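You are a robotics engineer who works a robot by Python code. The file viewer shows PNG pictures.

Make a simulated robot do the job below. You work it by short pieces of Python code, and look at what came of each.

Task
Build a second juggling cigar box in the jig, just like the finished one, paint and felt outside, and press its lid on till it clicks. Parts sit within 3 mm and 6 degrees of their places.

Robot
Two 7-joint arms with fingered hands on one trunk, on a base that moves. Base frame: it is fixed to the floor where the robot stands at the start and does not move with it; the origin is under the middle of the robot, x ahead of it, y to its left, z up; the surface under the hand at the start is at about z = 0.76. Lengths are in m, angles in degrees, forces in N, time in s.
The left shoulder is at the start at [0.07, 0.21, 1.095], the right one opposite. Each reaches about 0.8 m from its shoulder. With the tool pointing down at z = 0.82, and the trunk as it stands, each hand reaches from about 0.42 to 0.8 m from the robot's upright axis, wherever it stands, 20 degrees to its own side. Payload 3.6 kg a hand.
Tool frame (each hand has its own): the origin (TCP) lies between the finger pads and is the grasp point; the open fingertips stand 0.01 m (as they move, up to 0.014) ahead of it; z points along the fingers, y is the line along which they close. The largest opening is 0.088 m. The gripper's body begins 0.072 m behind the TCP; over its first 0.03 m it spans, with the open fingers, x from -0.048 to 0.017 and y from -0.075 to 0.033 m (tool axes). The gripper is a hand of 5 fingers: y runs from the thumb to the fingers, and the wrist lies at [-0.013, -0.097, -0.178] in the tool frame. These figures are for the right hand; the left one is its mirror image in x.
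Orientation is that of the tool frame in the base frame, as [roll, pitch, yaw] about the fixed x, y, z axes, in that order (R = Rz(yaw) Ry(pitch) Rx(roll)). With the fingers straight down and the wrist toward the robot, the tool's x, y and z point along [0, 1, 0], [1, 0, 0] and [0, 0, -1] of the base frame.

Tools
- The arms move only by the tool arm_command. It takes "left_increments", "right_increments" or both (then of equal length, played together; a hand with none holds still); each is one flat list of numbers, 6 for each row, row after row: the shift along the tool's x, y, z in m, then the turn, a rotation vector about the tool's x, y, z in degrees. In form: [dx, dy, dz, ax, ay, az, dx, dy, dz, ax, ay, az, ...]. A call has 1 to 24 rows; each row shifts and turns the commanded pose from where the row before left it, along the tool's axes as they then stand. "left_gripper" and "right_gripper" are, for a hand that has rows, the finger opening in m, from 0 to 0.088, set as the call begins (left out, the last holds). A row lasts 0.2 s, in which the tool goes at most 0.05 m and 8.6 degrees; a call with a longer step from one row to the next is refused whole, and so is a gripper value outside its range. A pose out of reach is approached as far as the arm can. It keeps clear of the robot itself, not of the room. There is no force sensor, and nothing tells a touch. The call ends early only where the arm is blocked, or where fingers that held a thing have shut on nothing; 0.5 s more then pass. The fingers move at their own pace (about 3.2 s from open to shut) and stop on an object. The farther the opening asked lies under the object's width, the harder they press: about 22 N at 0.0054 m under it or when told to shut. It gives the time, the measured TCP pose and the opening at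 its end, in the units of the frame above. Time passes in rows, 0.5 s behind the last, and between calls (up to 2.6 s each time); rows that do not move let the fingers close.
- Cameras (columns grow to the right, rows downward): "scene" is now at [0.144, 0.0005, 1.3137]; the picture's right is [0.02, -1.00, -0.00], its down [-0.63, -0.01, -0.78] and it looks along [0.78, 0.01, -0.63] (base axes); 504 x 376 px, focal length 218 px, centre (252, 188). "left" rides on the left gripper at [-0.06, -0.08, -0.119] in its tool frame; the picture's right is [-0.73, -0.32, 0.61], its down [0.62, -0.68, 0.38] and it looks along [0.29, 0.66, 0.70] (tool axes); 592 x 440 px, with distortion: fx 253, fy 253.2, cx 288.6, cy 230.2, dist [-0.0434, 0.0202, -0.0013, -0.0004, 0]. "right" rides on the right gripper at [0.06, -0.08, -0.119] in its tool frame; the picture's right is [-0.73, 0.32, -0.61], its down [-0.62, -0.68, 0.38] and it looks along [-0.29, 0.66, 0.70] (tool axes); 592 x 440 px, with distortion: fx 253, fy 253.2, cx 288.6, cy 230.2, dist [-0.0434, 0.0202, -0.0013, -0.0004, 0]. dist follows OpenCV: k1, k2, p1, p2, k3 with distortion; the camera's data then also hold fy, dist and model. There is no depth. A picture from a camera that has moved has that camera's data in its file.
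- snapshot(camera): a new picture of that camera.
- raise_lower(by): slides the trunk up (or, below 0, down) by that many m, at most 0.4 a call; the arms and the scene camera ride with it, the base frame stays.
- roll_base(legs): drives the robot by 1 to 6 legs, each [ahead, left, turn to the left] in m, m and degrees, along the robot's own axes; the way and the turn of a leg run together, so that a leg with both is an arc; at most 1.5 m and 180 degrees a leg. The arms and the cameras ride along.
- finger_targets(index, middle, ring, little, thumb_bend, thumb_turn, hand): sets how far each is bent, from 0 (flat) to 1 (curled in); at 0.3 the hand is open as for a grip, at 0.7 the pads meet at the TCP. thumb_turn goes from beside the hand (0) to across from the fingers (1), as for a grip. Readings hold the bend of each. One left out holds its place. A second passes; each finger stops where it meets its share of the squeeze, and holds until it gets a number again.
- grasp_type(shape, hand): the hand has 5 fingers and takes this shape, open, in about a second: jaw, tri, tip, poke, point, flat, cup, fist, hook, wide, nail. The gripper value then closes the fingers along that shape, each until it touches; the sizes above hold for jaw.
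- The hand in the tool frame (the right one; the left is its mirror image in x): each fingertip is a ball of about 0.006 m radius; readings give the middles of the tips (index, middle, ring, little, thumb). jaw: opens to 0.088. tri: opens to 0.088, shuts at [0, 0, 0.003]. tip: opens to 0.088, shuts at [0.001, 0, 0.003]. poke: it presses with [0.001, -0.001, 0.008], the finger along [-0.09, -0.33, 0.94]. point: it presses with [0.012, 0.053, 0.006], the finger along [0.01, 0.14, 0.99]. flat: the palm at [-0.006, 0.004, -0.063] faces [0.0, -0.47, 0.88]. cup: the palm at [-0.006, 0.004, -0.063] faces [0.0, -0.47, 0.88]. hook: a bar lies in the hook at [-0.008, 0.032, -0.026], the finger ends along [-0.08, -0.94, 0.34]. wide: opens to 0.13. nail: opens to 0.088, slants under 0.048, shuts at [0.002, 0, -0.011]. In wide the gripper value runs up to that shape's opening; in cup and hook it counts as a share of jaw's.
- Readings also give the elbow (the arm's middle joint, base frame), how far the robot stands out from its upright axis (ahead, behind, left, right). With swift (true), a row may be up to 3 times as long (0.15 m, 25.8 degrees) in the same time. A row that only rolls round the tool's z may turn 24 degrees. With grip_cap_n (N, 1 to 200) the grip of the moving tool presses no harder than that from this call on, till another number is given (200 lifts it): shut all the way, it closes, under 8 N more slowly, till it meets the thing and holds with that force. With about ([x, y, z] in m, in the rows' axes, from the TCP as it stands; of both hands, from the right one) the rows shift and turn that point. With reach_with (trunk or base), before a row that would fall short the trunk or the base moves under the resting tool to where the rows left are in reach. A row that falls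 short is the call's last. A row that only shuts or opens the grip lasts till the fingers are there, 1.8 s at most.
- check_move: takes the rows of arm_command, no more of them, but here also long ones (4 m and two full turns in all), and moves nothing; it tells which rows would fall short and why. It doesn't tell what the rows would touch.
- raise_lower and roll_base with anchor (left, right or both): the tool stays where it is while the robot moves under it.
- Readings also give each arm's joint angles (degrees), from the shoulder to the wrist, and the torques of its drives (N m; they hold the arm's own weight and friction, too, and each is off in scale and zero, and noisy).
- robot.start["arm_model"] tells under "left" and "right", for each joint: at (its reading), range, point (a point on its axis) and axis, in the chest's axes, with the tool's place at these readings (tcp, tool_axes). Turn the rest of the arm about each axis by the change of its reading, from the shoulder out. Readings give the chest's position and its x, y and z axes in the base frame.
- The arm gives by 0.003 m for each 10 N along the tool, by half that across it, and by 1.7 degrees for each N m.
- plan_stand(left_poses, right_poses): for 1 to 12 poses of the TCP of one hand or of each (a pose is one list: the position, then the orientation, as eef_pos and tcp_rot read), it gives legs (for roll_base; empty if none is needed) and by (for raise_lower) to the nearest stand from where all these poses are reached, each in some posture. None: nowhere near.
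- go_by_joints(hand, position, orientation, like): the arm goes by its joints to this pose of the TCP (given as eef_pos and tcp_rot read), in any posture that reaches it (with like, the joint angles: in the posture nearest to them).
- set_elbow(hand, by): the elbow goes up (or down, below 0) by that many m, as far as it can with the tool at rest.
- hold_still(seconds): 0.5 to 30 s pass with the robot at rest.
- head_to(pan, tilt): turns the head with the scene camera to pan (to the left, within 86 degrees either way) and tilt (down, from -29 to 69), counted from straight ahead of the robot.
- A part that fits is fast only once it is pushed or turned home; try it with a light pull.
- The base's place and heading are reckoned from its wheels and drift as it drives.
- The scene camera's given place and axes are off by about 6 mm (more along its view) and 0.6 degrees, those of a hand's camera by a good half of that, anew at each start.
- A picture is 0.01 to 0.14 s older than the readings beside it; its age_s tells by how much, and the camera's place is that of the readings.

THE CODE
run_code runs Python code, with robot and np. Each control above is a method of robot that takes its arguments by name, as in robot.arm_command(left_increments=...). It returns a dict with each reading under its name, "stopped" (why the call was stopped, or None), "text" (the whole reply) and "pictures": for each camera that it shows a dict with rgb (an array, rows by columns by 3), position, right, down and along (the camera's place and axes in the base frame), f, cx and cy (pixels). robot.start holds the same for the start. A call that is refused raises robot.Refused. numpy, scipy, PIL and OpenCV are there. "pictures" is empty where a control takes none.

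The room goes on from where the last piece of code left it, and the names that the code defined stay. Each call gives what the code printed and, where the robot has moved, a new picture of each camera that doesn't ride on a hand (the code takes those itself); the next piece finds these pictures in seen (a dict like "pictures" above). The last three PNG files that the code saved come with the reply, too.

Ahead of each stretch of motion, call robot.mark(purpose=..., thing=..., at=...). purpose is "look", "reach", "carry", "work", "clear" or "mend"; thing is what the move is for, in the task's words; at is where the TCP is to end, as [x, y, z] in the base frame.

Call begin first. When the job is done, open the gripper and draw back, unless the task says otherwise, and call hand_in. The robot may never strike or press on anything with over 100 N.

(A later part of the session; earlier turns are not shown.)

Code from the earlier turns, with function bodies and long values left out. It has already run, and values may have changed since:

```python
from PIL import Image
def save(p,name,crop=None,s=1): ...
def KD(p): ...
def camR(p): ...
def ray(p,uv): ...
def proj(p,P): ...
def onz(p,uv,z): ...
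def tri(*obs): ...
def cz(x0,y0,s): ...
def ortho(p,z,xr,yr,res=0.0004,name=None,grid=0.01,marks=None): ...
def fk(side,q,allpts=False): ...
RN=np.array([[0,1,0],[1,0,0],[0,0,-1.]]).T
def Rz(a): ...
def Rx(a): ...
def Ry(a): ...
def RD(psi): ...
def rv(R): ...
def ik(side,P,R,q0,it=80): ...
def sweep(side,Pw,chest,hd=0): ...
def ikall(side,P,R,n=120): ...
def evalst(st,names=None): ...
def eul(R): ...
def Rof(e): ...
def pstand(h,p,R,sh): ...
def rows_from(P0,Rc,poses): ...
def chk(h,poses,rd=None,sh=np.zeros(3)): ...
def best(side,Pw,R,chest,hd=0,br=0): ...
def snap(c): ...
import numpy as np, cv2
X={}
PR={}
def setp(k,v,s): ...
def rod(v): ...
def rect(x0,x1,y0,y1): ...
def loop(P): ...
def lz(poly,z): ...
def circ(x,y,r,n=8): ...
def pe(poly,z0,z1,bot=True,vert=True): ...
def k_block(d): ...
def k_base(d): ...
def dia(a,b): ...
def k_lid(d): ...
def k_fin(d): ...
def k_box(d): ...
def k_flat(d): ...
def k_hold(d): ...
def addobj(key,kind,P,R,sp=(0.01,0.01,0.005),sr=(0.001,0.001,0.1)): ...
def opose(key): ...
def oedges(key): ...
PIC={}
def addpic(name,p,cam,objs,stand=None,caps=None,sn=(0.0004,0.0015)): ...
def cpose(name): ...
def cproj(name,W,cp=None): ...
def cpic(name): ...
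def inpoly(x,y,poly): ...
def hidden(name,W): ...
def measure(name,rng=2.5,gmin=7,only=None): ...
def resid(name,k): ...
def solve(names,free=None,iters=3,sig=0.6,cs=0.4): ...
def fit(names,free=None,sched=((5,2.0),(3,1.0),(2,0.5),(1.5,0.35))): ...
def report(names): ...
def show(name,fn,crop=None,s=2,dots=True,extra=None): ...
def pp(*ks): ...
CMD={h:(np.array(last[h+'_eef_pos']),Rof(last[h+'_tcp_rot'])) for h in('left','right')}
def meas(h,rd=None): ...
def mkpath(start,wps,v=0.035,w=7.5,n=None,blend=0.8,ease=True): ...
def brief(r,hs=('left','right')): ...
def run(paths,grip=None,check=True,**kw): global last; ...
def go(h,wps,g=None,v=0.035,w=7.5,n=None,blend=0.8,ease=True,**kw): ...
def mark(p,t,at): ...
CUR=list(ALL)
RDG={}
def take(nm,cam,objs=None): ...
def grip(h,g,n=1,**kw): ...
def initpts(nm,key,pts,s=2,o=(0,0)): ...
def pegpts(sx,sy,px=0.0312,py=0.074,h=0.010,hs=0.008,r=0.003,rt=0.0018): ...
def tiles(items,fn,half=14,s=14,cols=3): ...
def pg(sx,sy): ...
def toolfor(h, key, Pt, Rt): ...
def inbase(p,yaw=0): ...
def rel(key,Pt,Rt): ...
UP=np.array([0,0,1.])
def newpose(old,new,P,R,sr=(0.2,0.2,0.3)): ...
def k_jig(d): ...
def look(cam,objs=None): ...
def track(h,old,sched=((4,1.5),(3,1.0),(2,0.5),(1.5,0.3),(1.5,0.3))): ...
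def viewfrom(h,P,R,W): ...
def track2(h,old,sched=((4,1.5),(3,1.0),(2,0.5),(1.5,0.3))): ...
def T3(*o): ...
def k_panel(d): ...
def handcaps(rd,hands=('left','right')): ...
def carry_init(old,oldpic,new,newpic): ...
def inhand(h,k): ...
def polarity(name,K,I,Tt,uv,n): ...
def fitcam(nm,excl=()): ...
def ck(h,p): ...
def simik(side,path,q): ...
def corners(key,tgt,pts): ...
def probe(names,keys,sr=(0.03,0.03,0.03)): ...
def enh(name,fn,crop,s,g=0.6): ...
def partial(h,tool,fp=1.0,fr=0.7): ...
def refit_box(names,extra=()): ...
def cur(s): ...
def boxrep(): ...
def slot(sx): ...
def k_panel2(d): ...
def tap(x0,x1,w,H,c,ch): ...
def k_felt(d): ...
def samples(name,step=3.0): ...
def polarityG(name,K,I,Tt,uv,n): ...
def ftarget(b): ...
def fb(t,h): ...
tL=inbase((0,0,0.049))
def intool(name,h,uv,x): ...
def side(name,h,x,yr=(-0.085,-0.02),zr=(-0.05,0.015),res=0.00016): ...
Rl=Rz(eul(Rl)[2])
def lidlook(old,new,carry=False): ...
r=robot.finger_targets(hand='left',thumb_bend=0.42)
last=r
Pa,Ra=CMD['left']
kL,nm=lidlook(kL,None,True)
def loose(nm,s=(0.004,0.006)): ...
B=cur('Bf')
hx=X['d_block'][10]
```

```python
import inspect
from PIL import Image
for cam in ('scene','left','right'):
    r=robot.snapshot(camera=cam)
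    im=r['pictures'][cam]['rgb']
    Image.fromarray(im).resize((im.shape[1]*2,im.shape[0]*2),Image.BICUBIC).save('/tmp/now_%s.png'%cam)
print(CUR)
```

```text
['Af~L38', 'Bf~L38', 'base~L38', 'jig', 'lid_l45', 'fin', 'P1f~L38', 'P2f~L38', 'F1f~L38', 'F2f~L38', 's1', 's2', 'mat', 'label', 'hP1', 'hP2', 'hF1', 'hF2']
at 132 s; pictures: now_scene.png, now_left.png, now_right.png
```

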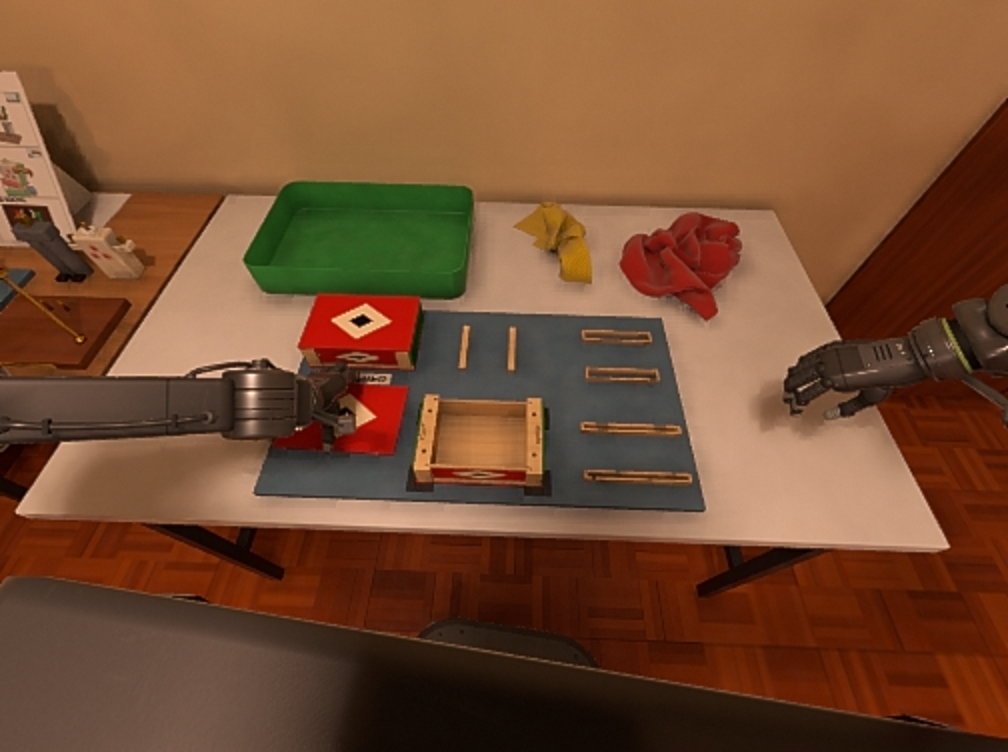

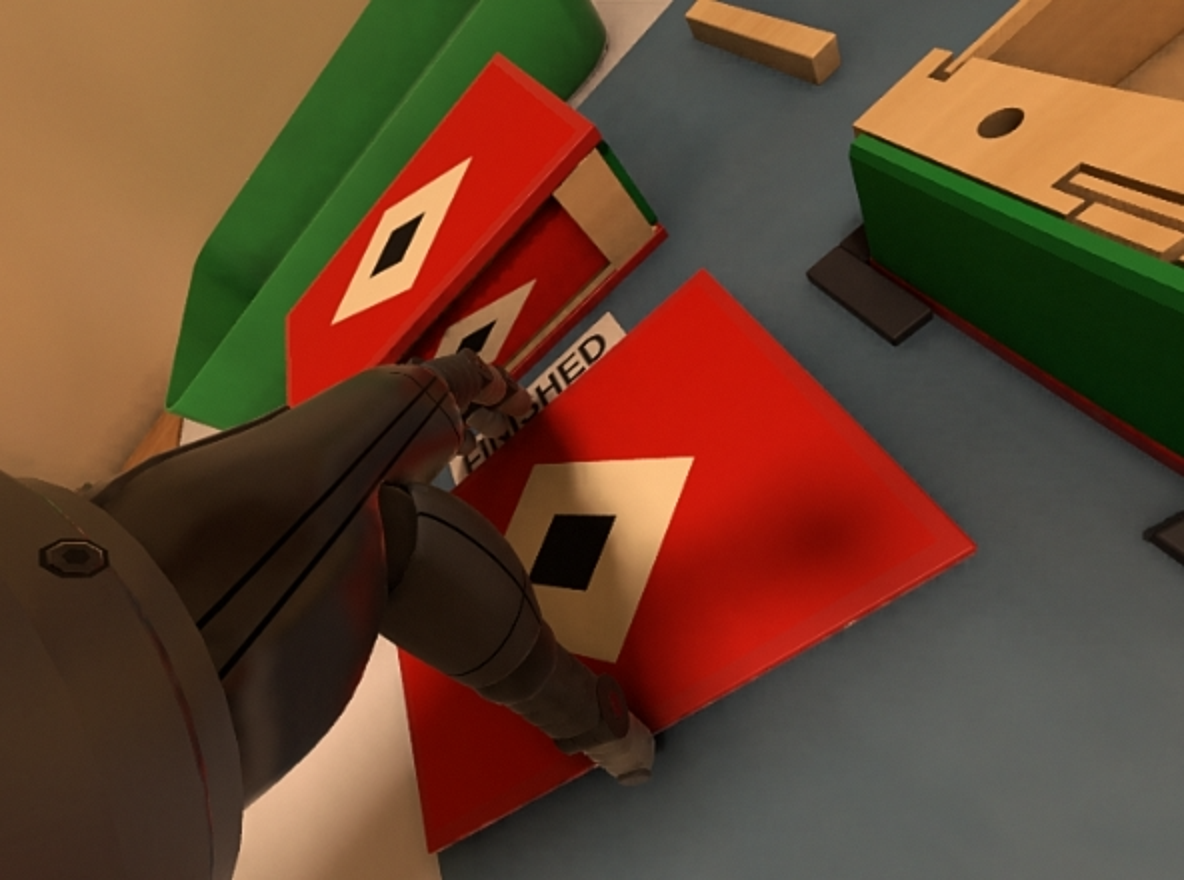

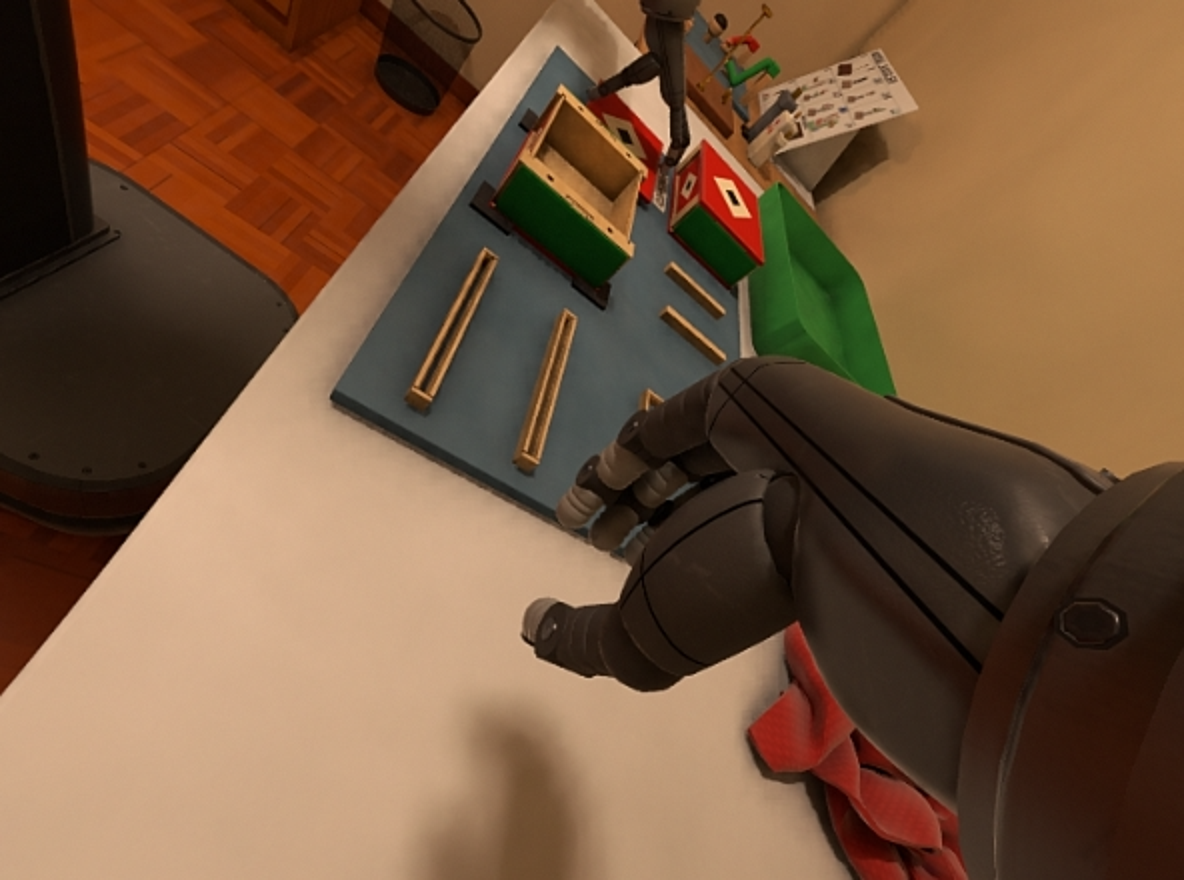

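```python
print(CMD['left'][0],eul(CMD['left'][1]),CMD['right'][0],eul(CMD['right'][1]))
print(opose(kL)[0],eul(opose(kL)[1]),tL)
print([ (j['range']) for j in robot.start['arm_model']['left']['joints']] if 'joints' in robot.start['arm_model']['left'] else robot.start['arm_model']['left'])
```

```text
[0.5148 0.1431 0.786 ] [-175.8       0.       96.3833] [ 0.56 -0.47  0.9 ] [180.   0. 175.]
[0.5238 0.1485 0.7807] [-0.2494  0.0893  4.6296] (array([ 0.5077, -0.064 ,  0.823 ]), array([[ 0.9939, -0.1104,  0.0001],
       [ 0.1104,  0.9939,  0.0003],
       [-0.0002, -0.0003,  1.    ]]))
{'at': [93.3, 39.64, -84.43, 104.45, 60.74, -80.96, 65.88], 'range': [[-66.0, 170.0], [-23.0, 147.0], [-147.0, 147.0], [2.0, 144.0], [-164.0, 164.0], [-81.0, 81.0], [-172.0, 172.0]], 'point': [[0.0672, 0.1431, 0.0002], [0.0672, 0.2111, 0.0002], [0.1379, 0.2698, 0.0044], [0.3213, 0.3845, 0.0182], [0.3863, 0.3129, 0.0316], [0.4687, 0.1344, 0.0554], [0.502, 0.1344, 0.0116]], 'axis': [[0.0, -1.0, 0.0007], [-0.0601, 0.0007, 0.9982], [-0.7687, -0.638, -0.0458], [0.1216, -0.0754, -0.9897], [-0.4163, 0.9013, -0.1198], [-0.7267, -0.409, -0.5519], [-0.6051, 0.0008, 0.7961]], 'slides': [False, False, False, False, False, False, False], 'tcp': [0.5663, 0.1216, -0.1221], 'tool_axes': [[0.0002, 1.0, -0.0008], [1.0, -0.0002, 0.0041], [0.0041, -0.0008, -1.0]]}
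at 132 s; pictures: none, as the robot has not moved
```

```python
chest=np.array(last['chest position'])
PL,RL=opose(kL);RL=Rz(eul(RL)[2])
tipsW=np.array([[-0.004,0.0686,-0.0119],[0.0098,0.0704,-0.0109],[0.0227,0.0711,-0.0142]])
def Lpose(P,R,gap=0.0,dz=-0.001,al=0,ro=0,yw=0):
    Rt=R@Rz(-90+yw)@Rx(ro)@Ry(-al)@RN
    c=P+R@np.array([0,0.088+0.006+gap,dz]);return c-Rt@tipsW.mean(0),Rt
thR=np.array([0,-0.044,0.001])
def Rpose(P,R,gap=0.0,dz=-0.001,al=15,yw=0):
    Rt=R@Rz(90+yw)@Ry(-al)@RN
    c=P+R@np.array([0,-0.088-0.006-gap,dz]);return c-Rt@thR,Rt
for nm_,(P,R) in (('pick',(PL,RL)),('up',(PL+[0,0,0.06],RL)),('box',tL)):
    for al in (0,5,15):
        p=Lpose(P,R,al=al);m,q,ph,el=best('left',*p,chest);print(nm_,'L',al,p[0],round(m,1),np.round(q),np.round(el,2))
    for al in (10,15,20):
        p=Rpose(P,R,al=al);m,q,ph,el=best('right',*p,chest);print(nm_,'R',al,p[0],round(m,1),None if q is None else (np.round(q),np.round(el,2)))
for ro in (-5,0,5):
  for yw in (-5,0,5):
    P,R=Lpose(PL,RL,ro=ro,yw=yw);print(ro,yw,np.round((tipsW@R.T+P-PL)@RL*1e3,1).tolist())
```

```text
pick L 0 [0.5011 0.3112 0.7673] 20.0 [  71.   75. -112.   70.  143.  -61. -117.] [0.28 0.35 1.12]
pick L 5 [0.5012 0.3099 0.7613] 15.2 [  64.   73. -104.   64.  148.  -66. -122.] [0.28 0.35 1.11]
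pick L 15 [0.5016 0.3057 0.7496] 3.9 [  56.   66. -101.   50.  159.  -77. -132.] [0.3  0.33 1.08]
pick R 10 [0.5279 0.0978 0.7883] 16.3 (array([ 59.,  -7., -90.,  63.,  88., -38., -37.]), array([ 0.44, -0.29,  1.01]))
pick R 15 [0.528  0.0969 0.792 ] 18.8 (array([ 58.,  -4., -90.,  65.,  93., -34., -43.]), array([ 0.44, -0.3 ,  1.01]))
pick R 20 [0.5281 0.0957 0.7957] 20.9 (array([ 58.,  -2., -90.,  66., 100., -30., -50.]), array([ 0.44, -0.31,  1.  ]))
up L 0 [0.5011 0.3112 0.8273] 16.8 [  97.   80. -130.   79.  140.  -64. -110.] [0.26 0.36 1.16]
up L 5 [0.5012 0.3099 0.8213] 14.4 [  92.   78. -129.   74.  149.  -67. -117.] [0.27 0.36 1.15]
up L 15 [0.5016 0.3057 0.8096] 5.3 [  73.   74. -113.   63.  159.  -76. -126.] [0.28 0.35 1.13]
up R 10 [0.5279 0.0978 0.8483] 18.7 (array([ 66.,  -4., -90.,  72.,  86., -41., -27.]), array([ 0.46, -0.3 ,  1.05]))
up R 15 [0.528  0.0969 0.852 ] 21.3 (array([ 65.,  -2., -90.,  74.,  90., -36., -31.]), array([ 0.46, -0.32,  1.04]))
up R 20 [0.5281 0.0957 0.8557] 23.5 (array([ 64.,   1., -90.,  75.,  95., -32., -37.]), array([ 0.46, -0.33,  1.03]))
box L 0 [0.4801 0.098  0.8097] 29.8 [ 30.  73. -56. 114.  98. -51. -60.] [0.25 0.35 1.08]
box L 5 [0.4803 0.0966 0.8036] 32.5 [ 27.  73. -55. 111. 106. -48. -68.] [0.25 0.35 1.08]
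box L 15 [0.4808 0.0924 0.792 ] 36.8 [ 28.  73. -61. 105. 126. -44. -88.] [0.25 0.35 1.07]
box R 10 [ 0.5133 -0.1145  0.8307] 40.7 (array([ 64.,  34., -91., 103.,  94., -40., -40.]), array([ 0.43, -0.5 ,  1.05]))
box R 15 [ 0.5134 -0.1155  0.8344] 41.0 (array([ 59.,  36., -86., 103.,  98., -40., -47.]), array([ 0.41, -0.51,  1.03]))
box R 20 [ 0.5135 -0.1167  0.8381] 41.6 (array([ 56.,  37., -83., 102., 104., -38., -55.]), array([ 0.4 , -0.52,  1.02]))
-5 -5 [[-13.3, 96.6, -0.3], [0.1, 93.6, -2.5], [13.2, 91.8, -0.3]]
-5 0 [[-13.5, 95.4, -0.3], [0.2, 93.6, -2.5], [13.3, 92.9, -0.3]]
-5 5 [[-13.6, 94.3, -0.3], [0.2, 93.6, -2.5], [13.4, 94.1, -0.3]]
0 -5 [[-13.3, 96.6, -1.4], [0.3, 93.6, -2.4], [13.1, 91.8, 0.9]]
0 0 [[-13.5, 95.4, -1.4], [0.3, 93.6, -2.4], [13.2, 92.9, 0.9]]
0 5 [[-13.6, 94.3, -1.4], [0.3, 93.7, -2.4], [13.2, 94.1, 0.9]]
5 -5 [[-13.2, 96.6, -2.6], [0.4, 93.6, -2.4], [12.8, 91.8, 2.0]]
5 0 [[-13.4, 95.4, -2.6], [0.4, 93.6, -2.4], [13.0, 92.9, 2.0]]
5 5 [[-13.5, 94.3, -2.6], [0.5, 93.7, -2.4], [13.0, 94.1, 2.0]]
at 132 s; pictures: none, as the robot has not moved
```

```python
thR=np.array([0,-0.046,0.001])
LP=lambda P,R,gap=0,dz=-0.001:Lpose(P,R,gap,dz,0,-5,5)
RP=lambda P,R,gap=0,dz=-0.001:Rpose(P,R,gap,dz,13)
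c0=CMD['left'];hl=LP(PL,RL,0.004,0.014);hr=RP(PL,RL,0.004,0.014)
wl=[(c0[0]+[-0.003,0.003,0.03],c0[1]),(hl[0]+[0,0.004,0.022],hl[1]),hl]
wr=[(hr[0]+[0,-0.03,0.075],hr[1]),(hr[0]+[0,0,0.05],hr[1]),hr]
pl=mkpath(c0,wl,[0.015,0.03,0.012],7,20);pr=mkpath(CMD['right'],wr,[0.045,0.03,0.015],7,20)
print(ck('left',pl));print(ck('right',pr))
for (P,R),(P2,R2) in zip(pl,pr):
    m,q,ph,el=best('left',P,R,chest);m2,q2,_,el2=best('right',P2,R2,chest)
    print(P,round(eul(R@RN.T)[2]),round(m),np.round(q),'tip',np.round(P+R@tipsW[1],3),'|',np.round(P2+R2@thR,3),round(m2))
print(max(np.linalg.norm(a[0]-b[0]) for a,b in zip(pr,pr[1:])))
```

```text
every row is in reach
every row is in reach
[0.5144 0.1435 0.7899] 6 18 [ 12.  70. -45. 126.  25. -62.  67.] tip [0.584 0.161 0.796] | [ 0.555 -0.504  0.898] 23
[0.5133 0.1446 0.8007] 6 17 [  9.  70. -39. 127.  26. -64.  65.] tip [0.583 0.162 0.806] | [ 0.554 -0.47   0.896] 27
[0.512  0.1478 0.8116] 5 15 [  1.  68. -29. 129.  28. -65.  59.] tip [0.582 0.164 0.817] | [ 0.552 -0.429  0.894] 30
[0.5107 0.1566 0.8153] 1 16 [ -9.  64. -15. 128.  32. -65.  47.] tip [0.582 0.168 0.821] | [ 0.55  -0.389  0.892] 34
[0.5094 0.1689 0.8146] -5 18 [-15.  60.  -5. 126.  39. -62.  32.] tip [0.581 0.172 0.82 ] | [ 0.548 -0.348  0.89 ] 35
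[0.5081 0.1813 0.8138] -11 21 [-19.  58.   2. 123.  46. -60.  18.] tip [0.58  0.177 0.819] | [ 0.547 -0.307  0.888] 34
[0.5068 0.1936 0.813 ] -18 24 [-21.  60.   4. 120.  55. -56.   8.] tip [0.578 0.182 0.819] | [ 0.545 -0.266  0.885] 34
[0.5055 0.206  0.8122] -24 27 [-22.  63.   6. 117.  64. -53.  -4.] tip [0.574 0.186 0.818] | [ 0.543 -0.225  0.883] 35
[0.5042 0.2183 0.8115] -30 31 [-24.  67.   6. 113.  74. -50. -15.] tip [0.571 0.192 0.818] | [ 0.541 -0.184  0.881] 37
[0.5029 0.2307 0.8107] -37 35 [-24.  73.   4. 109.  86. -46. -27.] tip [0.566 0.197 0.817] | [ 0.539 -0.144  0.879] 40
[0.5016 0.2431 0.8099] -43 40 [-22.  81.  -4. 104. 101. -41. -42.] tip [0.561 0.203 0.817] | [ 0.537 -0.103  0.876] 44
[0.5003 0.2554 0.8091] -49 43 [ 36.  88. -68. 100. 119. -38. -60.] tip [0.555 0.209 0.816] | [ 0.535 -0.062  0.874] 41
[0.499  0.2678 0.8083] -55 37 [ 44.  87. -75.  95. 125. -44. -71.] tip [0.548 0.216 0.816] | [ 0.534 -0.021  0.872] 34
[0.4977 0.2801 0.8076] -62 32 [ 64.  85. -97.  90. 131. -49. -81.] tip [0.541 0.223 0.816] | [0.532 0.016 0.866] 28
[0.4964 0.2925 0.8068] -68 27 [  83.   83. -117.   85.  137.  -53.  -91.] tip [0.533 0.231 0.816] | [0.532 0.04  0.853] 23
[0.4951 0.3048 0.806 ] -74 22 [  84.   80. -119.   79.  140.  -59.  -99.] tip [0.525 0.24  0.815] | [0.532 0.05  0.837] 21
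[0.4941 0.3139 0.803 ] -79 18 [  88.   78. -126.   75.  143.  -63. -107.] tip [0.518 0.247 0.813] | [0.532 0.051 0.824] 20
[0.4938 0.3156 0.7949] -80 18 [  86.   76. -126.   73.  145.  -63. -110.] tip [0.516 0.248 0.805] | [0.532 0.051 0.81 ] 20
[0.4938 0.314  0.7863] -80 18 [  82.   76. -122.   72.  145.  -63. -110.] tip [0.516 0.246 0.796] | [0.532 0.051 0.799] 19
[0.4938 0.3135 0.7832] -80 19 [  81.   75. -121.   72.  145.  -62. -110.] tip [0.516 0.246 0.793] | [0.532 0.051 0.795] 19
0.04085612388668181
at 132 s; pictures: scene
```

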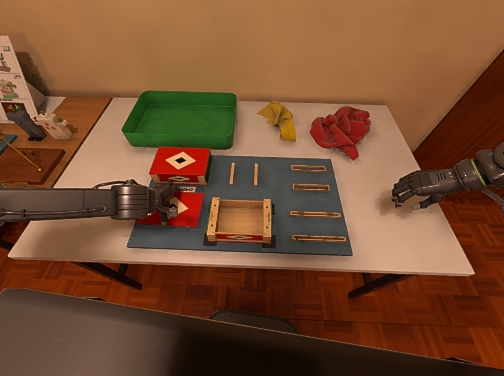

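```python
mark('mend','lid',hl[0])
r=run({'left':pl,'right':pr},{'left':0.13,'right':0.080})
print(r['left_shape'],r['left_bend'],r['right_bend'],r['left_elbow'],r['right_elbow'])
nl,_=look('left');loose(nl);fitcam(nl,[]);nr,_=look('right');loose(nr);fitcam(nr,[])
report([nl,nr])
show(nl,'/tmp/a.png');show(nr,'/tmp/b.png')
```

```text
t 137.5 stopped None chest [0.1159, -0.1397, 1.1691]
left [0.4939 0.3117 0.7824] [179.8, 4.9, 9.7] w 0.1295 err mm [ 0.1 -1.8 -0.8] deg [-0.18 -0.13  0.09] 
   q [74.1, 76.6, -112.1, 73.6, 141.2, -62.4, -107.9] tq [8.16, 1.53, 3.83, -1.05, 0.42, -0.36, -0.01] 
   tips [[-0.0045, 0.0704, -0.0116], [0.0098, 0.0704, -0.0109], [0.0227, 0.0711, -0.0142], [0.0393, 0.0656, -0.0328], [-0.0007, -0.0709, -0.0135]]
right [0.5268 0.0954 0.8062] [167.1, 0.0, -175.2] w 0.0793 err mm [-1.3  0.1  0.2] deg [-0.1  -0.01  0.17] 
   q [64.9, -3.0, -96.9, 69.3, 95.2, -31.0, -35.9] tq [19.02, -2.49, 3.94, 1.65, 0.21, 0.38, 0.0] 
   tips [[0.0048, 0.0461, 0.0036], [-0.0099, 0.0452, 0.0035], [-0.0232, 0.0467, 0.0016], [-0.0358, 0.0456, -0.0154], [0.0004, -0.0454, 0.0015]]
wide [0.13, 0.15, 0.12, 0.0, 0.0, 1.0] [0.34, 0.34, 0.33, 0.34, 0.34, 0.98] [0.2707, 0.3598, 1.1322] [0.4577, -0.3079, 1.0416]
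L46 Af~L38:62/0.15 Bf~L38:67/0.19 lid_l45:202/0.13 fin:22/0.05 s1:12/0.51 s2:11/0.40 label:4/0.04 jig:5/0.29 P2f~L38:24/0.28 F1f~L38:59/0.18 F2f~L38:4/0.45 mat:112/0.08 n [ 0.05  1.19 -0.84] [ 0.05 -0.16  0.  ]
R39 Bf~L38:204/0.08 lid_l45:300/0.18 F1f~L38:142/0.58 mat:40/0.27 n [-0.95  0.45 -0.25] [-0.17 -0.15  0.06]
at 138 s; pictures: scene, a.png, b.png
```

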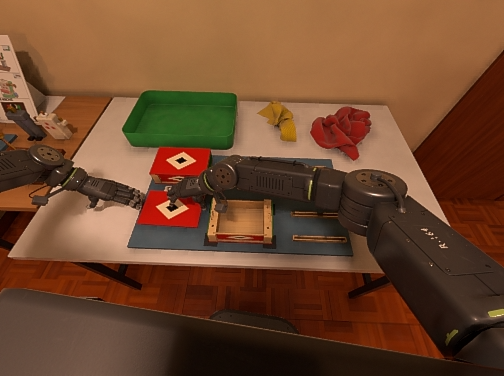

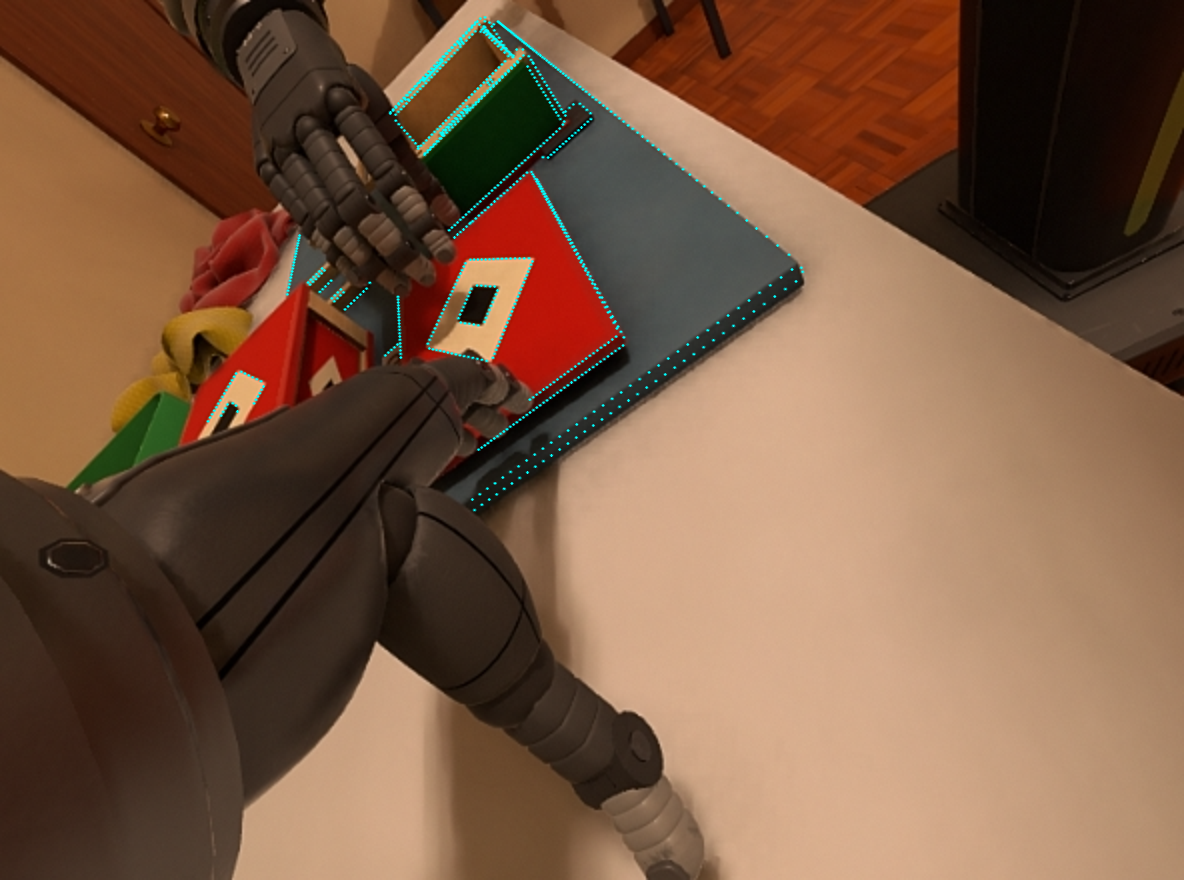

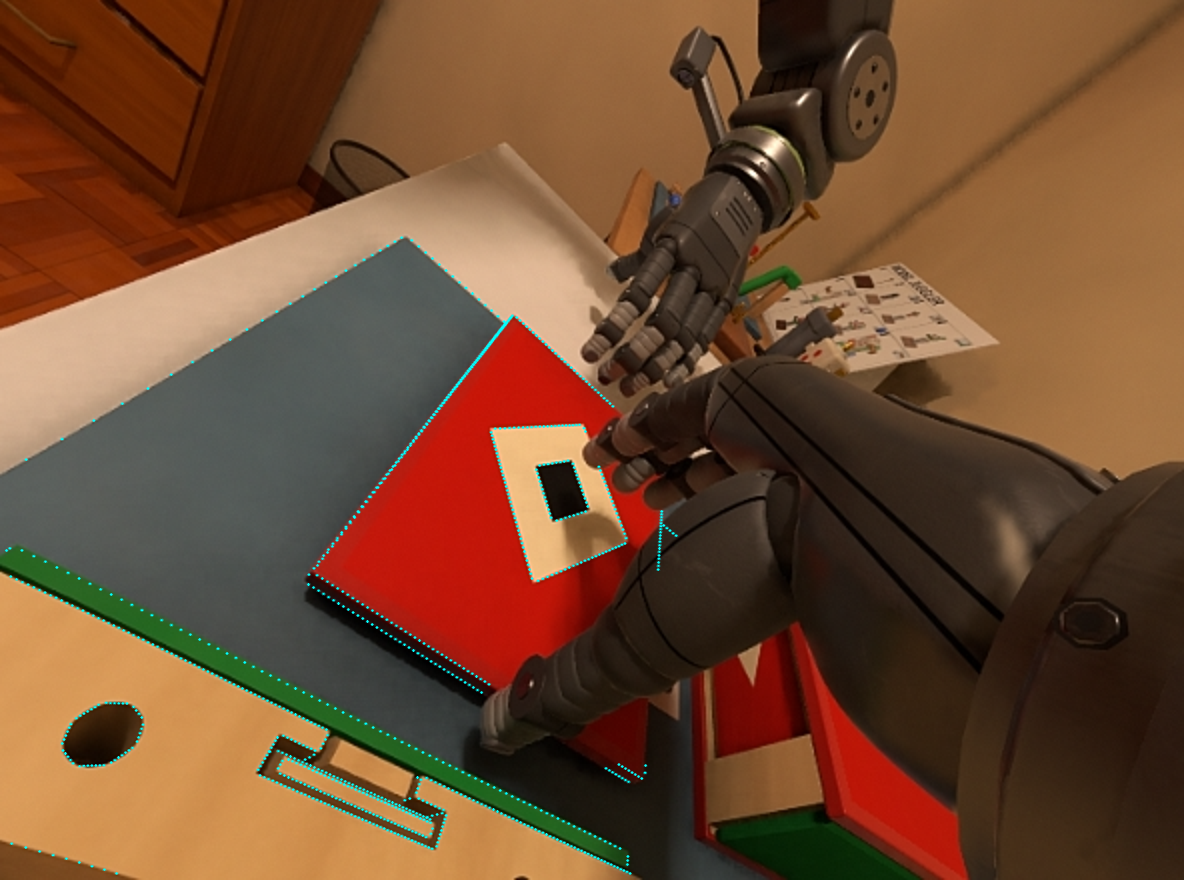

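```python
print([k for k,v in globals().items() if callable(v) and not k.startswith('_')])
def camof(nm):
    c=PIC[nm];p=dict(c['p']);h={'L':'left','R':'right','S':'scene'}[nm[0]]
    return c,p
print(PIC[nl].keys())
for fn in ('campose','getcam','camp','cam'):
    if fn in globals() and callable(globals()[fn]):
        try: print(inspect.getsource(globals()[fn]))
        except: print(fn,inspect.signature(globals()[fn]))
inhand('left',kL);inhand('right',kL)
```

```text
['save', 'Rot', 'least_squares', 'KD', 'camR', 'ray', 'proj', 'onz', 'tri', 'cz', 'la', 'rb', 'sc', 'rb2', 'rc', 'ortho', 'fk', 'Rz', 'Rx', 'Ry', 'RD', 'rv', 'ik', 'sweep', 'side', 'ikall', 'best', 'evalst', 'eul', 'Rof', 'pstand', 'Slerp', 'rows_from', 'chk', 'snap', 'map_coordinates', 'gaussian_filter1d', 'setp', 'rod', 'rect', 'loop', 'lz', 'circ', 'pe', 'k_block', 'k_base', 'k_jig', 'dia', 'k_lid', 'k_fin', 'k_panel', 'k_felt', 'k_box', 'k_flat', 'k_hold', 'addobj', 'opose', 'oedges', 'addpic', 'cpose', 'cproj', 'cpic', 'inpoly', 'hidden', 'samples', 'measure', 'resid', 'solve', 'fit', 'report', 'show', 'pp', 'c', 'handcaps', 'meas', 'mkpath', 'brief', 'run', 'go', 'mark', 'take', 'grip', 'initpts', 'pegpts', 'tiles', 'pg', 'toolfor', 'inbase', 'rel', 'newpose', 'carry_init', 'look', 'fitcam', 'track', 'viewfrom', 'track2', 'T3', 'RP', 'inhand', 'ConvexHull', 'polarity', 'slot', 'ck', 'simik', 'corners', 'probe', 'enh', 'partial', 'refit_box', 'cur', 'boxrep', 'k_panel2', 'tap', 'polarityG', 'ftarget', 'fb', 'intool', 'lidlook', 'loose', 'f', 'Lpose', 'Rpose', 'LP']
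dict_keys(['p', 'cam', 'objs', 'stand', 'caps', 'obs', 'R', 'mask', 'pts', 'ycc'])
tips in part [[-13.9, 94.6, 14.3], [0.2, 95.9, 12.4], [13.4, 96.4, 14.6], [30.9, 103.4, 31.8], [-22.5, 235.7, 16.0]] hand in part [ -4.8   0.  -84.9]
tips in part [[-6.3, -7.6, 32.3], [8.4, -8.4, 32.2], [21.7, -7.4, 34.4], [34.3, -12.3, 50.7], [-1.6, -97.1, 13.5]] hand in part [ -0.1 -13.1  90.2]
at 138 s; pictures: none, as the robot has not moved
```

```python
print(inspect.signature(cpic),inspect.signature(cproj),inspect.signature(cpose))
def tipsw(h,r=None):
    r=r or last;P,R=meas(h,r);return np.array(r[h+'_fingertips'])@R.T+P
def tipview(nm,W,half=45,s=6,g=0.6):
    p=cpic(nm);uv=proj(p,W);c=uv.mean(0);x0,y0=int(c[0]-half),int(c[1]-half)
    im=cv2.copyMakeBorder(p['rgb'],100,100,100,100,cv2.BORDER_CONSTANT)[y0+100:y0+100+2*half,x0+100:x0+100+2*half]
    im=cv2.resize(im,None,fx=s,fy=s,interpolation=cv2.INTER_CUBIC);im=((im/255.)**g*255).astype(np.uint8)
    for w in W:
        d=w-np.array(p['position']);d/=np.linalg.norm(d);a=np.cross(d,[0,0,1]);a/=np.linalg.norm(a);b=np.cross(d,a)
        t=np.linspace(0,2*np.pi,24,endpoint=False);q=proj(p,w+0.006*(np.outer(np.cos(t),a)+np.outer(np.sin(t),b)))
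        for u in q: cv2.circle(im,(int((u[0]-x0)*s),int((u[1]-y0)*s)),1,(0,255,255),-1)
    return im
def tipsheet(nl,nr,fn):
    Lw=tipsw('left',RDG[nl]);Rw=tipsw('right',RDG[nr])
    Image.fromarray(np.vstack([np.hstack([tipview(nl,Lw[:3]),tipview(nr,Lw[:3])]),np.hstack([tipview(nl,Rw[[0,1,2,4]]),tipview(nr,Rw[4:])])])).save(fn)
tipsheet(nl,nr,'/tmp/a.png')
```

```text
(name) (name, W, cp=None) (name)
at 138 s; pictures: a.png
```

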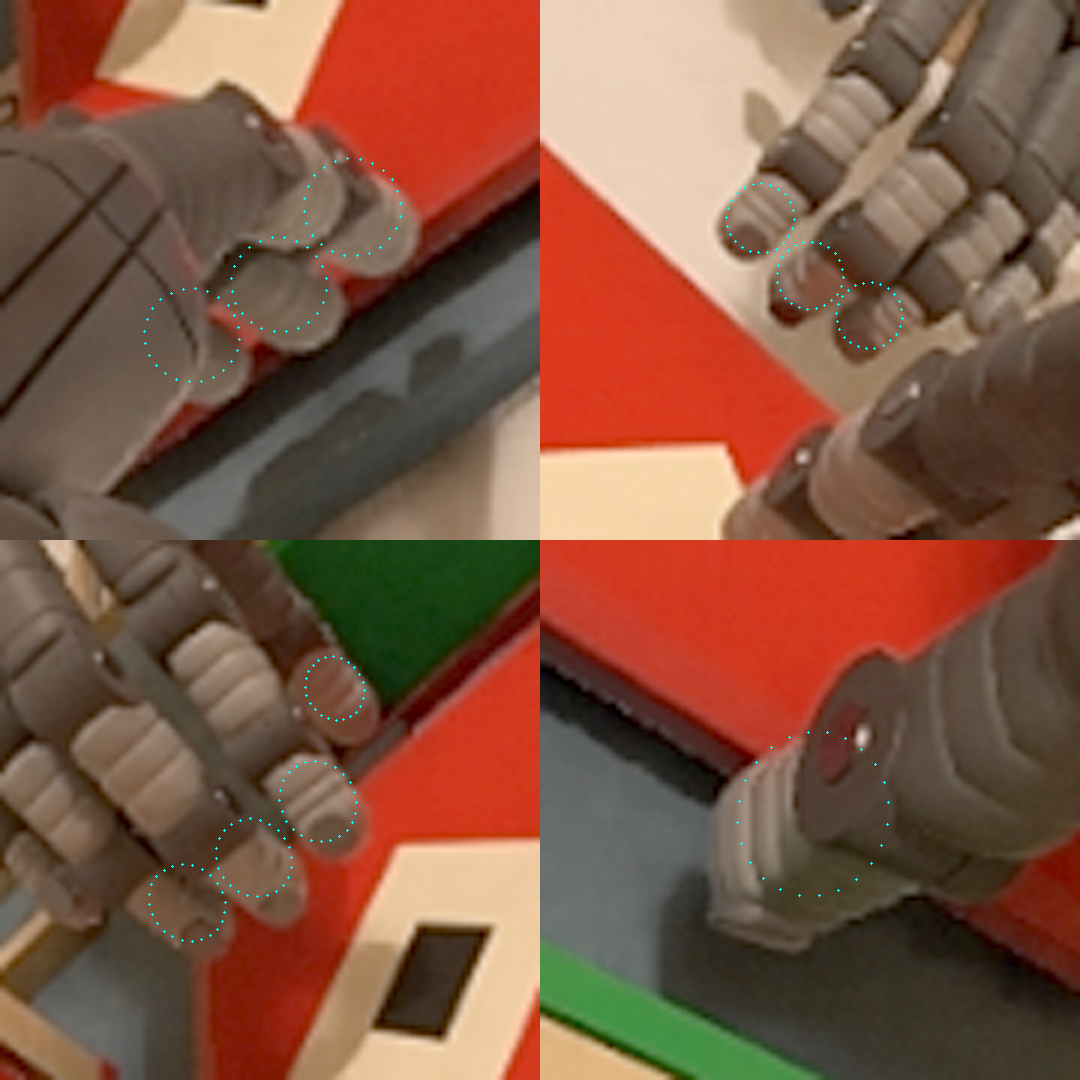

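```python
def rot_about(pose,c,D): return c+D@(pose[0]-c),D@pose[1]
cl=tipsw('left')[:3].mean(0)
a=rot_about(CMD['left'],cl,Rz(-3.5));b=CMD['right']
sh=lambda p,v:(p[0]+RL@np.array(v)*1e-3,p[1])
pl=[sh(a,v) for v in ((0,2.5,-1.5),(0,3.5,-6),(0,3.5,-11),(0,2.5,-13.3),(0,0,-13.3))]
pr=[sh(b,v) for v in ((1,-1,-1.5),(2,-1.5,-6),(2.3,-1.5,-11),(2.3,-1,-13.5),(2.3,1,-13.5))]
mark('reach','lid',pl[-1][0])
r=run({'left':pl,'right':pr})
def both(key=None):
    nl,_=look('left');loose(nl);fitcam(nl,[key] if key else []);nr,_=look('right');loose(nr);fitcam(nr,[key] if key else []);return nl,nr
nl,nr=both();report([nl,nr]);inhand('left',kL);inhand('right',kL)
tipsheet(nl,nr,'/tmp/a.png');show(nr,'/tmp/b.png')
```

```text
t 139.0 stopped None chest [0.1163, -0.1398, 1.1699]
left [0.4976 0.3138 0.7696] [179.6, 5.1, 6.1] w 0.1295 err mm [-0.5 -0.9 -0.3] deg [-0.41  0.06  0.01] 
   q [71.7, 73.0, -111.6, 68.6, 142.4, -64.6, -112.4] tq [8.68, 1.92, 3.46, -1.28, 0.29, -0.22, 0.12] 
   tips [[-0.0045, 0.0704, -0.0116], [0.0098, 0.0704, -0.0109], [0.0227, 0.0711, -0.0142], [0.0393, 0.0656, -0.0328], [-0.0007, -0.0709, -0.0135]]
right [0.5291 0.0975 0.792 ] [167.1, 0.0, -175.2] w 0.0793 err mm [-1.2  1.1 -0.5] deg [-0.1  -0.01  0.17] 
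   q [60.9, -3.9, -93.1, 66.1, 92.9, -33.4, -39.2] tq [18.99, -4.03, 3.6, 1.95, 0.16, 0.46, 0.07] 
   tips [[0.0048, 0.0461, 0.0036], [-0.0099, 0.0452, 0.0035], [-0.0232, 0.0467, 0.0016], [-0.0358, 0.0456, -0.0154], [0.0004, -0.0454, 0.0015]]
L47 Af~L38:53/0.20 Bf~L38:67/0.17 lid_l45:175/0.20 fin:33/0.05 s1:10/0.38 s2:12/0.47 label:5/0.05 jig:3/0.36 P2f~L38:15/0.40 F1f~L38:59/0.25 F2f~L38:4/0.35 mat:99/0.23 hF2:4/0.60 n [-0.36  1.41 -0.57] [ 0.1   0.01 -0.07]
R40 Bf~L38:219/0.08 lid_l45:290/0.21 F1f~L38:138/0.64 mat:40/0.35 n [ 0.32 -0.29  0.13] [-0.07 -0.04 -0.05]
tips in part [[-14.4, 96.5, 1.8], [-0.2, 96.9, -0.2], [12.9, 96.5, 2.0], [30.9, 102.5, 19.1], [-14.2, 237.9, 3.0]] hand in part [ -5.   -0.2 -88.5]
tips in part [[-3.8, -5.6, 18.1], [10.9, -6.5, 18.0], [24.2, -5.4, 20.2], [36.8, -10.3, 36.5], [0.9, -95.2, -0.7]] hand in part [ -0.1 -13.1  90.2]
at 139 s; pictures: scene, a.png, b.png
```

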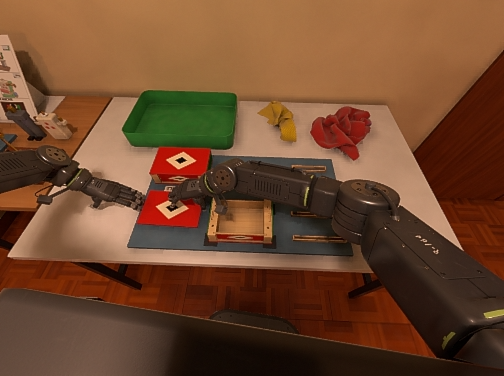

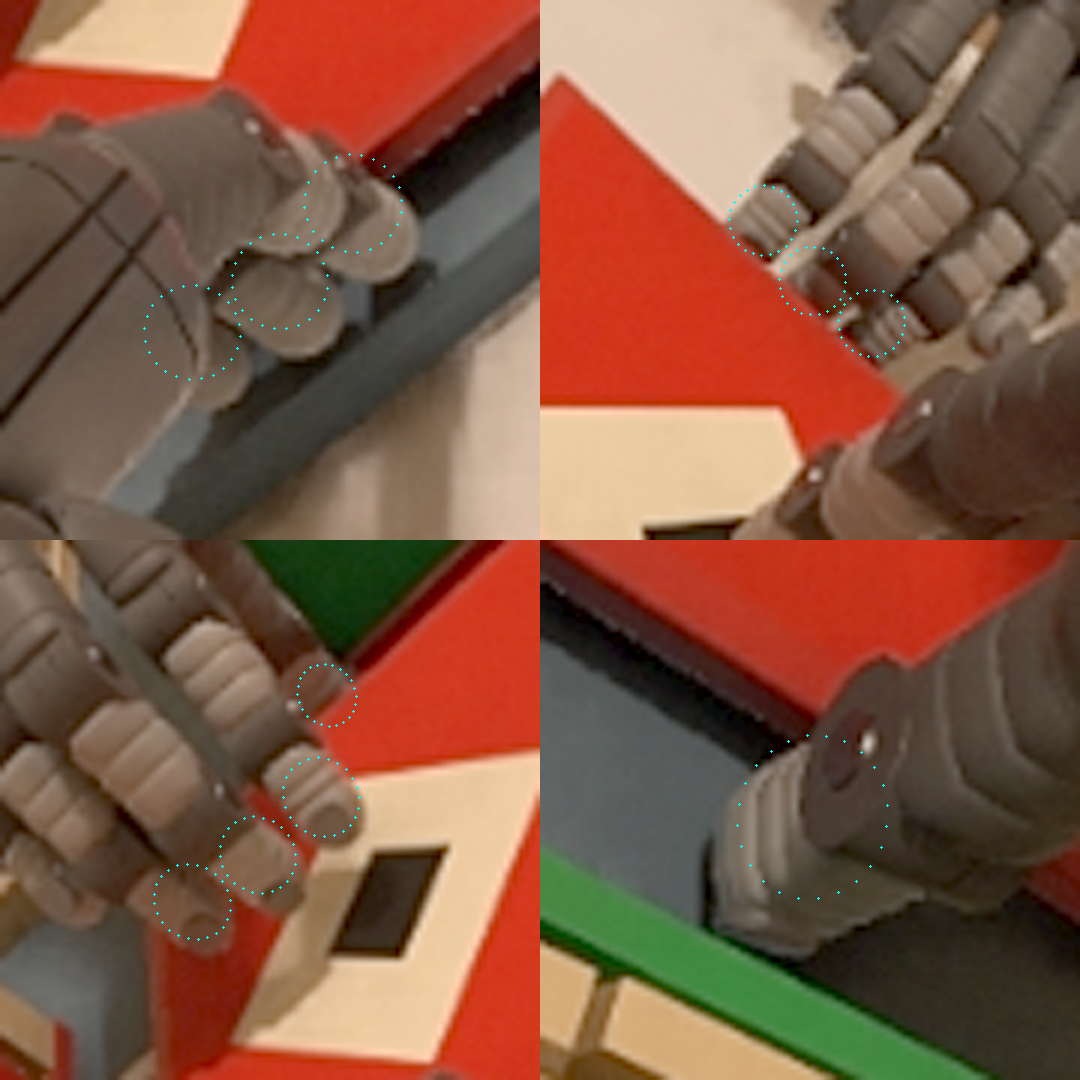

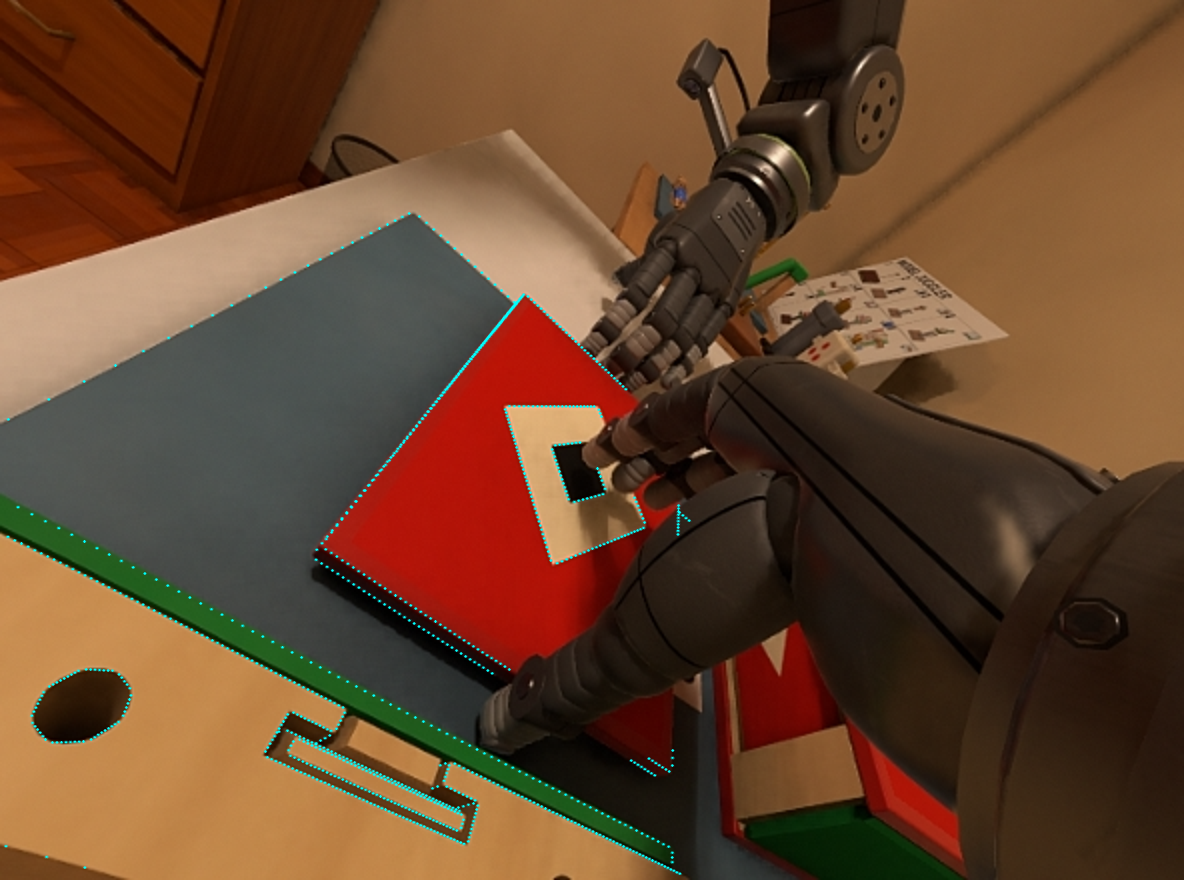

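```python
pre=last
r=robot.finger_targets(thumb_bend=0.55,hand='right');last=r;brief(r);print(r['right_bend'],r['left_bend'])
def lid2(old,new,pred=None,sched=((6,2),(4,1.5),(3,1),(2,0.5),(1.5,0.3))):
    P,R=pred or opose(old);CUR[CUR.index(old)]=new;addobj(new,'lid',P,R,sp=(0.005,)*3,sr=(0.08,)*3)
    nl,nr=both(new);fit([nl,nr],lambda k:k==new,sched);fit([nl,nr],lambda q:q in(new,'n_'+nl,'n_'+nr),((1.5,0.4),(1.5,0.3)));report([nl,nr])
    print(new,opose(new)[0],np.round(eul(opose(new)[1]),2));inhand('left',new);inhand('right',new);return new,nl,nr
kL,nl,nr=lid2(kL,'lid_b1',(opose(kL)[0]+RL@[0,0.003,0],opose(kL)[1]))
tipsheet(nl,nr,'/tmp/a.png');show(nr,'/tmp/b.png')
```

```text
t 140.4 stopped None chest [0.1164, -0.14, 1.1699]
left [0.4974 0.3149 0.7695] [179.7, 5.0, 6.4] w 0.1299 err mm [-0.7  0.2 -0.4] deg [-0.3  -0.03  0.3 ] 
   q [71.6, 73.0, -111.5, 68.3, 142.7, -64.8, -112.6] tq [7.42, 0.76, 3.49, 0.07, 0.97, -0.63, 0.07] 
   tips [[-0.0047, 0.0688, -0.0115], [0.0091, 0.0697, -0.01], [0.0227, 0.0711, -0.0142], [0.0393, 0.0656, -0.0328], [-0.0007, -0.0709, -0.0135]]
right [0.531  0.0957 0.7928] [167.2, 0.1, -175.1] w 0.0659 err mm [ 0.7 -0.7  0.3] deg [-0.19 -0.12  0.27] 
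   q [61.0, -3.7, -93.2, 66.2, 92.9, -33.5, -39.1] tq [18.67, -6.68, 4.39, 3.23, 0.45, 1.24, 0.09] 
   tips [[0.0048, 0.0461, 0.0036], [-0.0099, 0.0452, 0.0035], [-0.0232, 0.0467, 0.0016], [-0.0358, 0.0456, -0.0154], [0.0027, -0.0356, 0.0033]]
[0.34, 0.34, 0.33, 0.34, 0.37, 0.97] [0.14, 0.17, 0.12, 0.0, 0.0, 1.0]
L48 Af~L38:56/0.13 Bf~L38:74/0.16 fin:33/0.07 s1:8/0.40 s2:11/0.45 label:6/0.02 P2f~L38:15/0.51 F1f~L38:63/0.21 F2f~L38:8/0.82 mat:103/0.21 hF2:3/0.59 jig:15/1.47 lid_b1:182/0.12 n [ 1.31  1.31 -0.43] [-0.03 -0.09 -0.1 ]
R41 Bf~L38:29/0.10 F1f~L38:34/0.11 mat:39/0.47 lid_b1:214/0.10 n [-0.69 -0.01  1.02] [ 0.1   0.   -0.05]
lid_b1 [0.5217 0.1556 0.782 ] [-0.45 -0.04  3.79]
tips in part [[-14.2, 91.7, 0.4], [-0.6, 91.4, -2.3], [13.4, 90.7, 0.7], [31.3, 97.0, 17.8], [-16.5, 231.4, 2.4]] hand in part [ -5.    0.1 -87.4]
tips in part [[-0.3, -14.9, 17.3], [14.4, -15.5, 17.2], [27.7, -14.2, 19.5], [40.3, -18.9, 35.8], [3.3, -94.4, -1.1]] hand in part [ -0.1 -13.2  91.1]
at 140 s; pictures: scene, a.png, b.png
```

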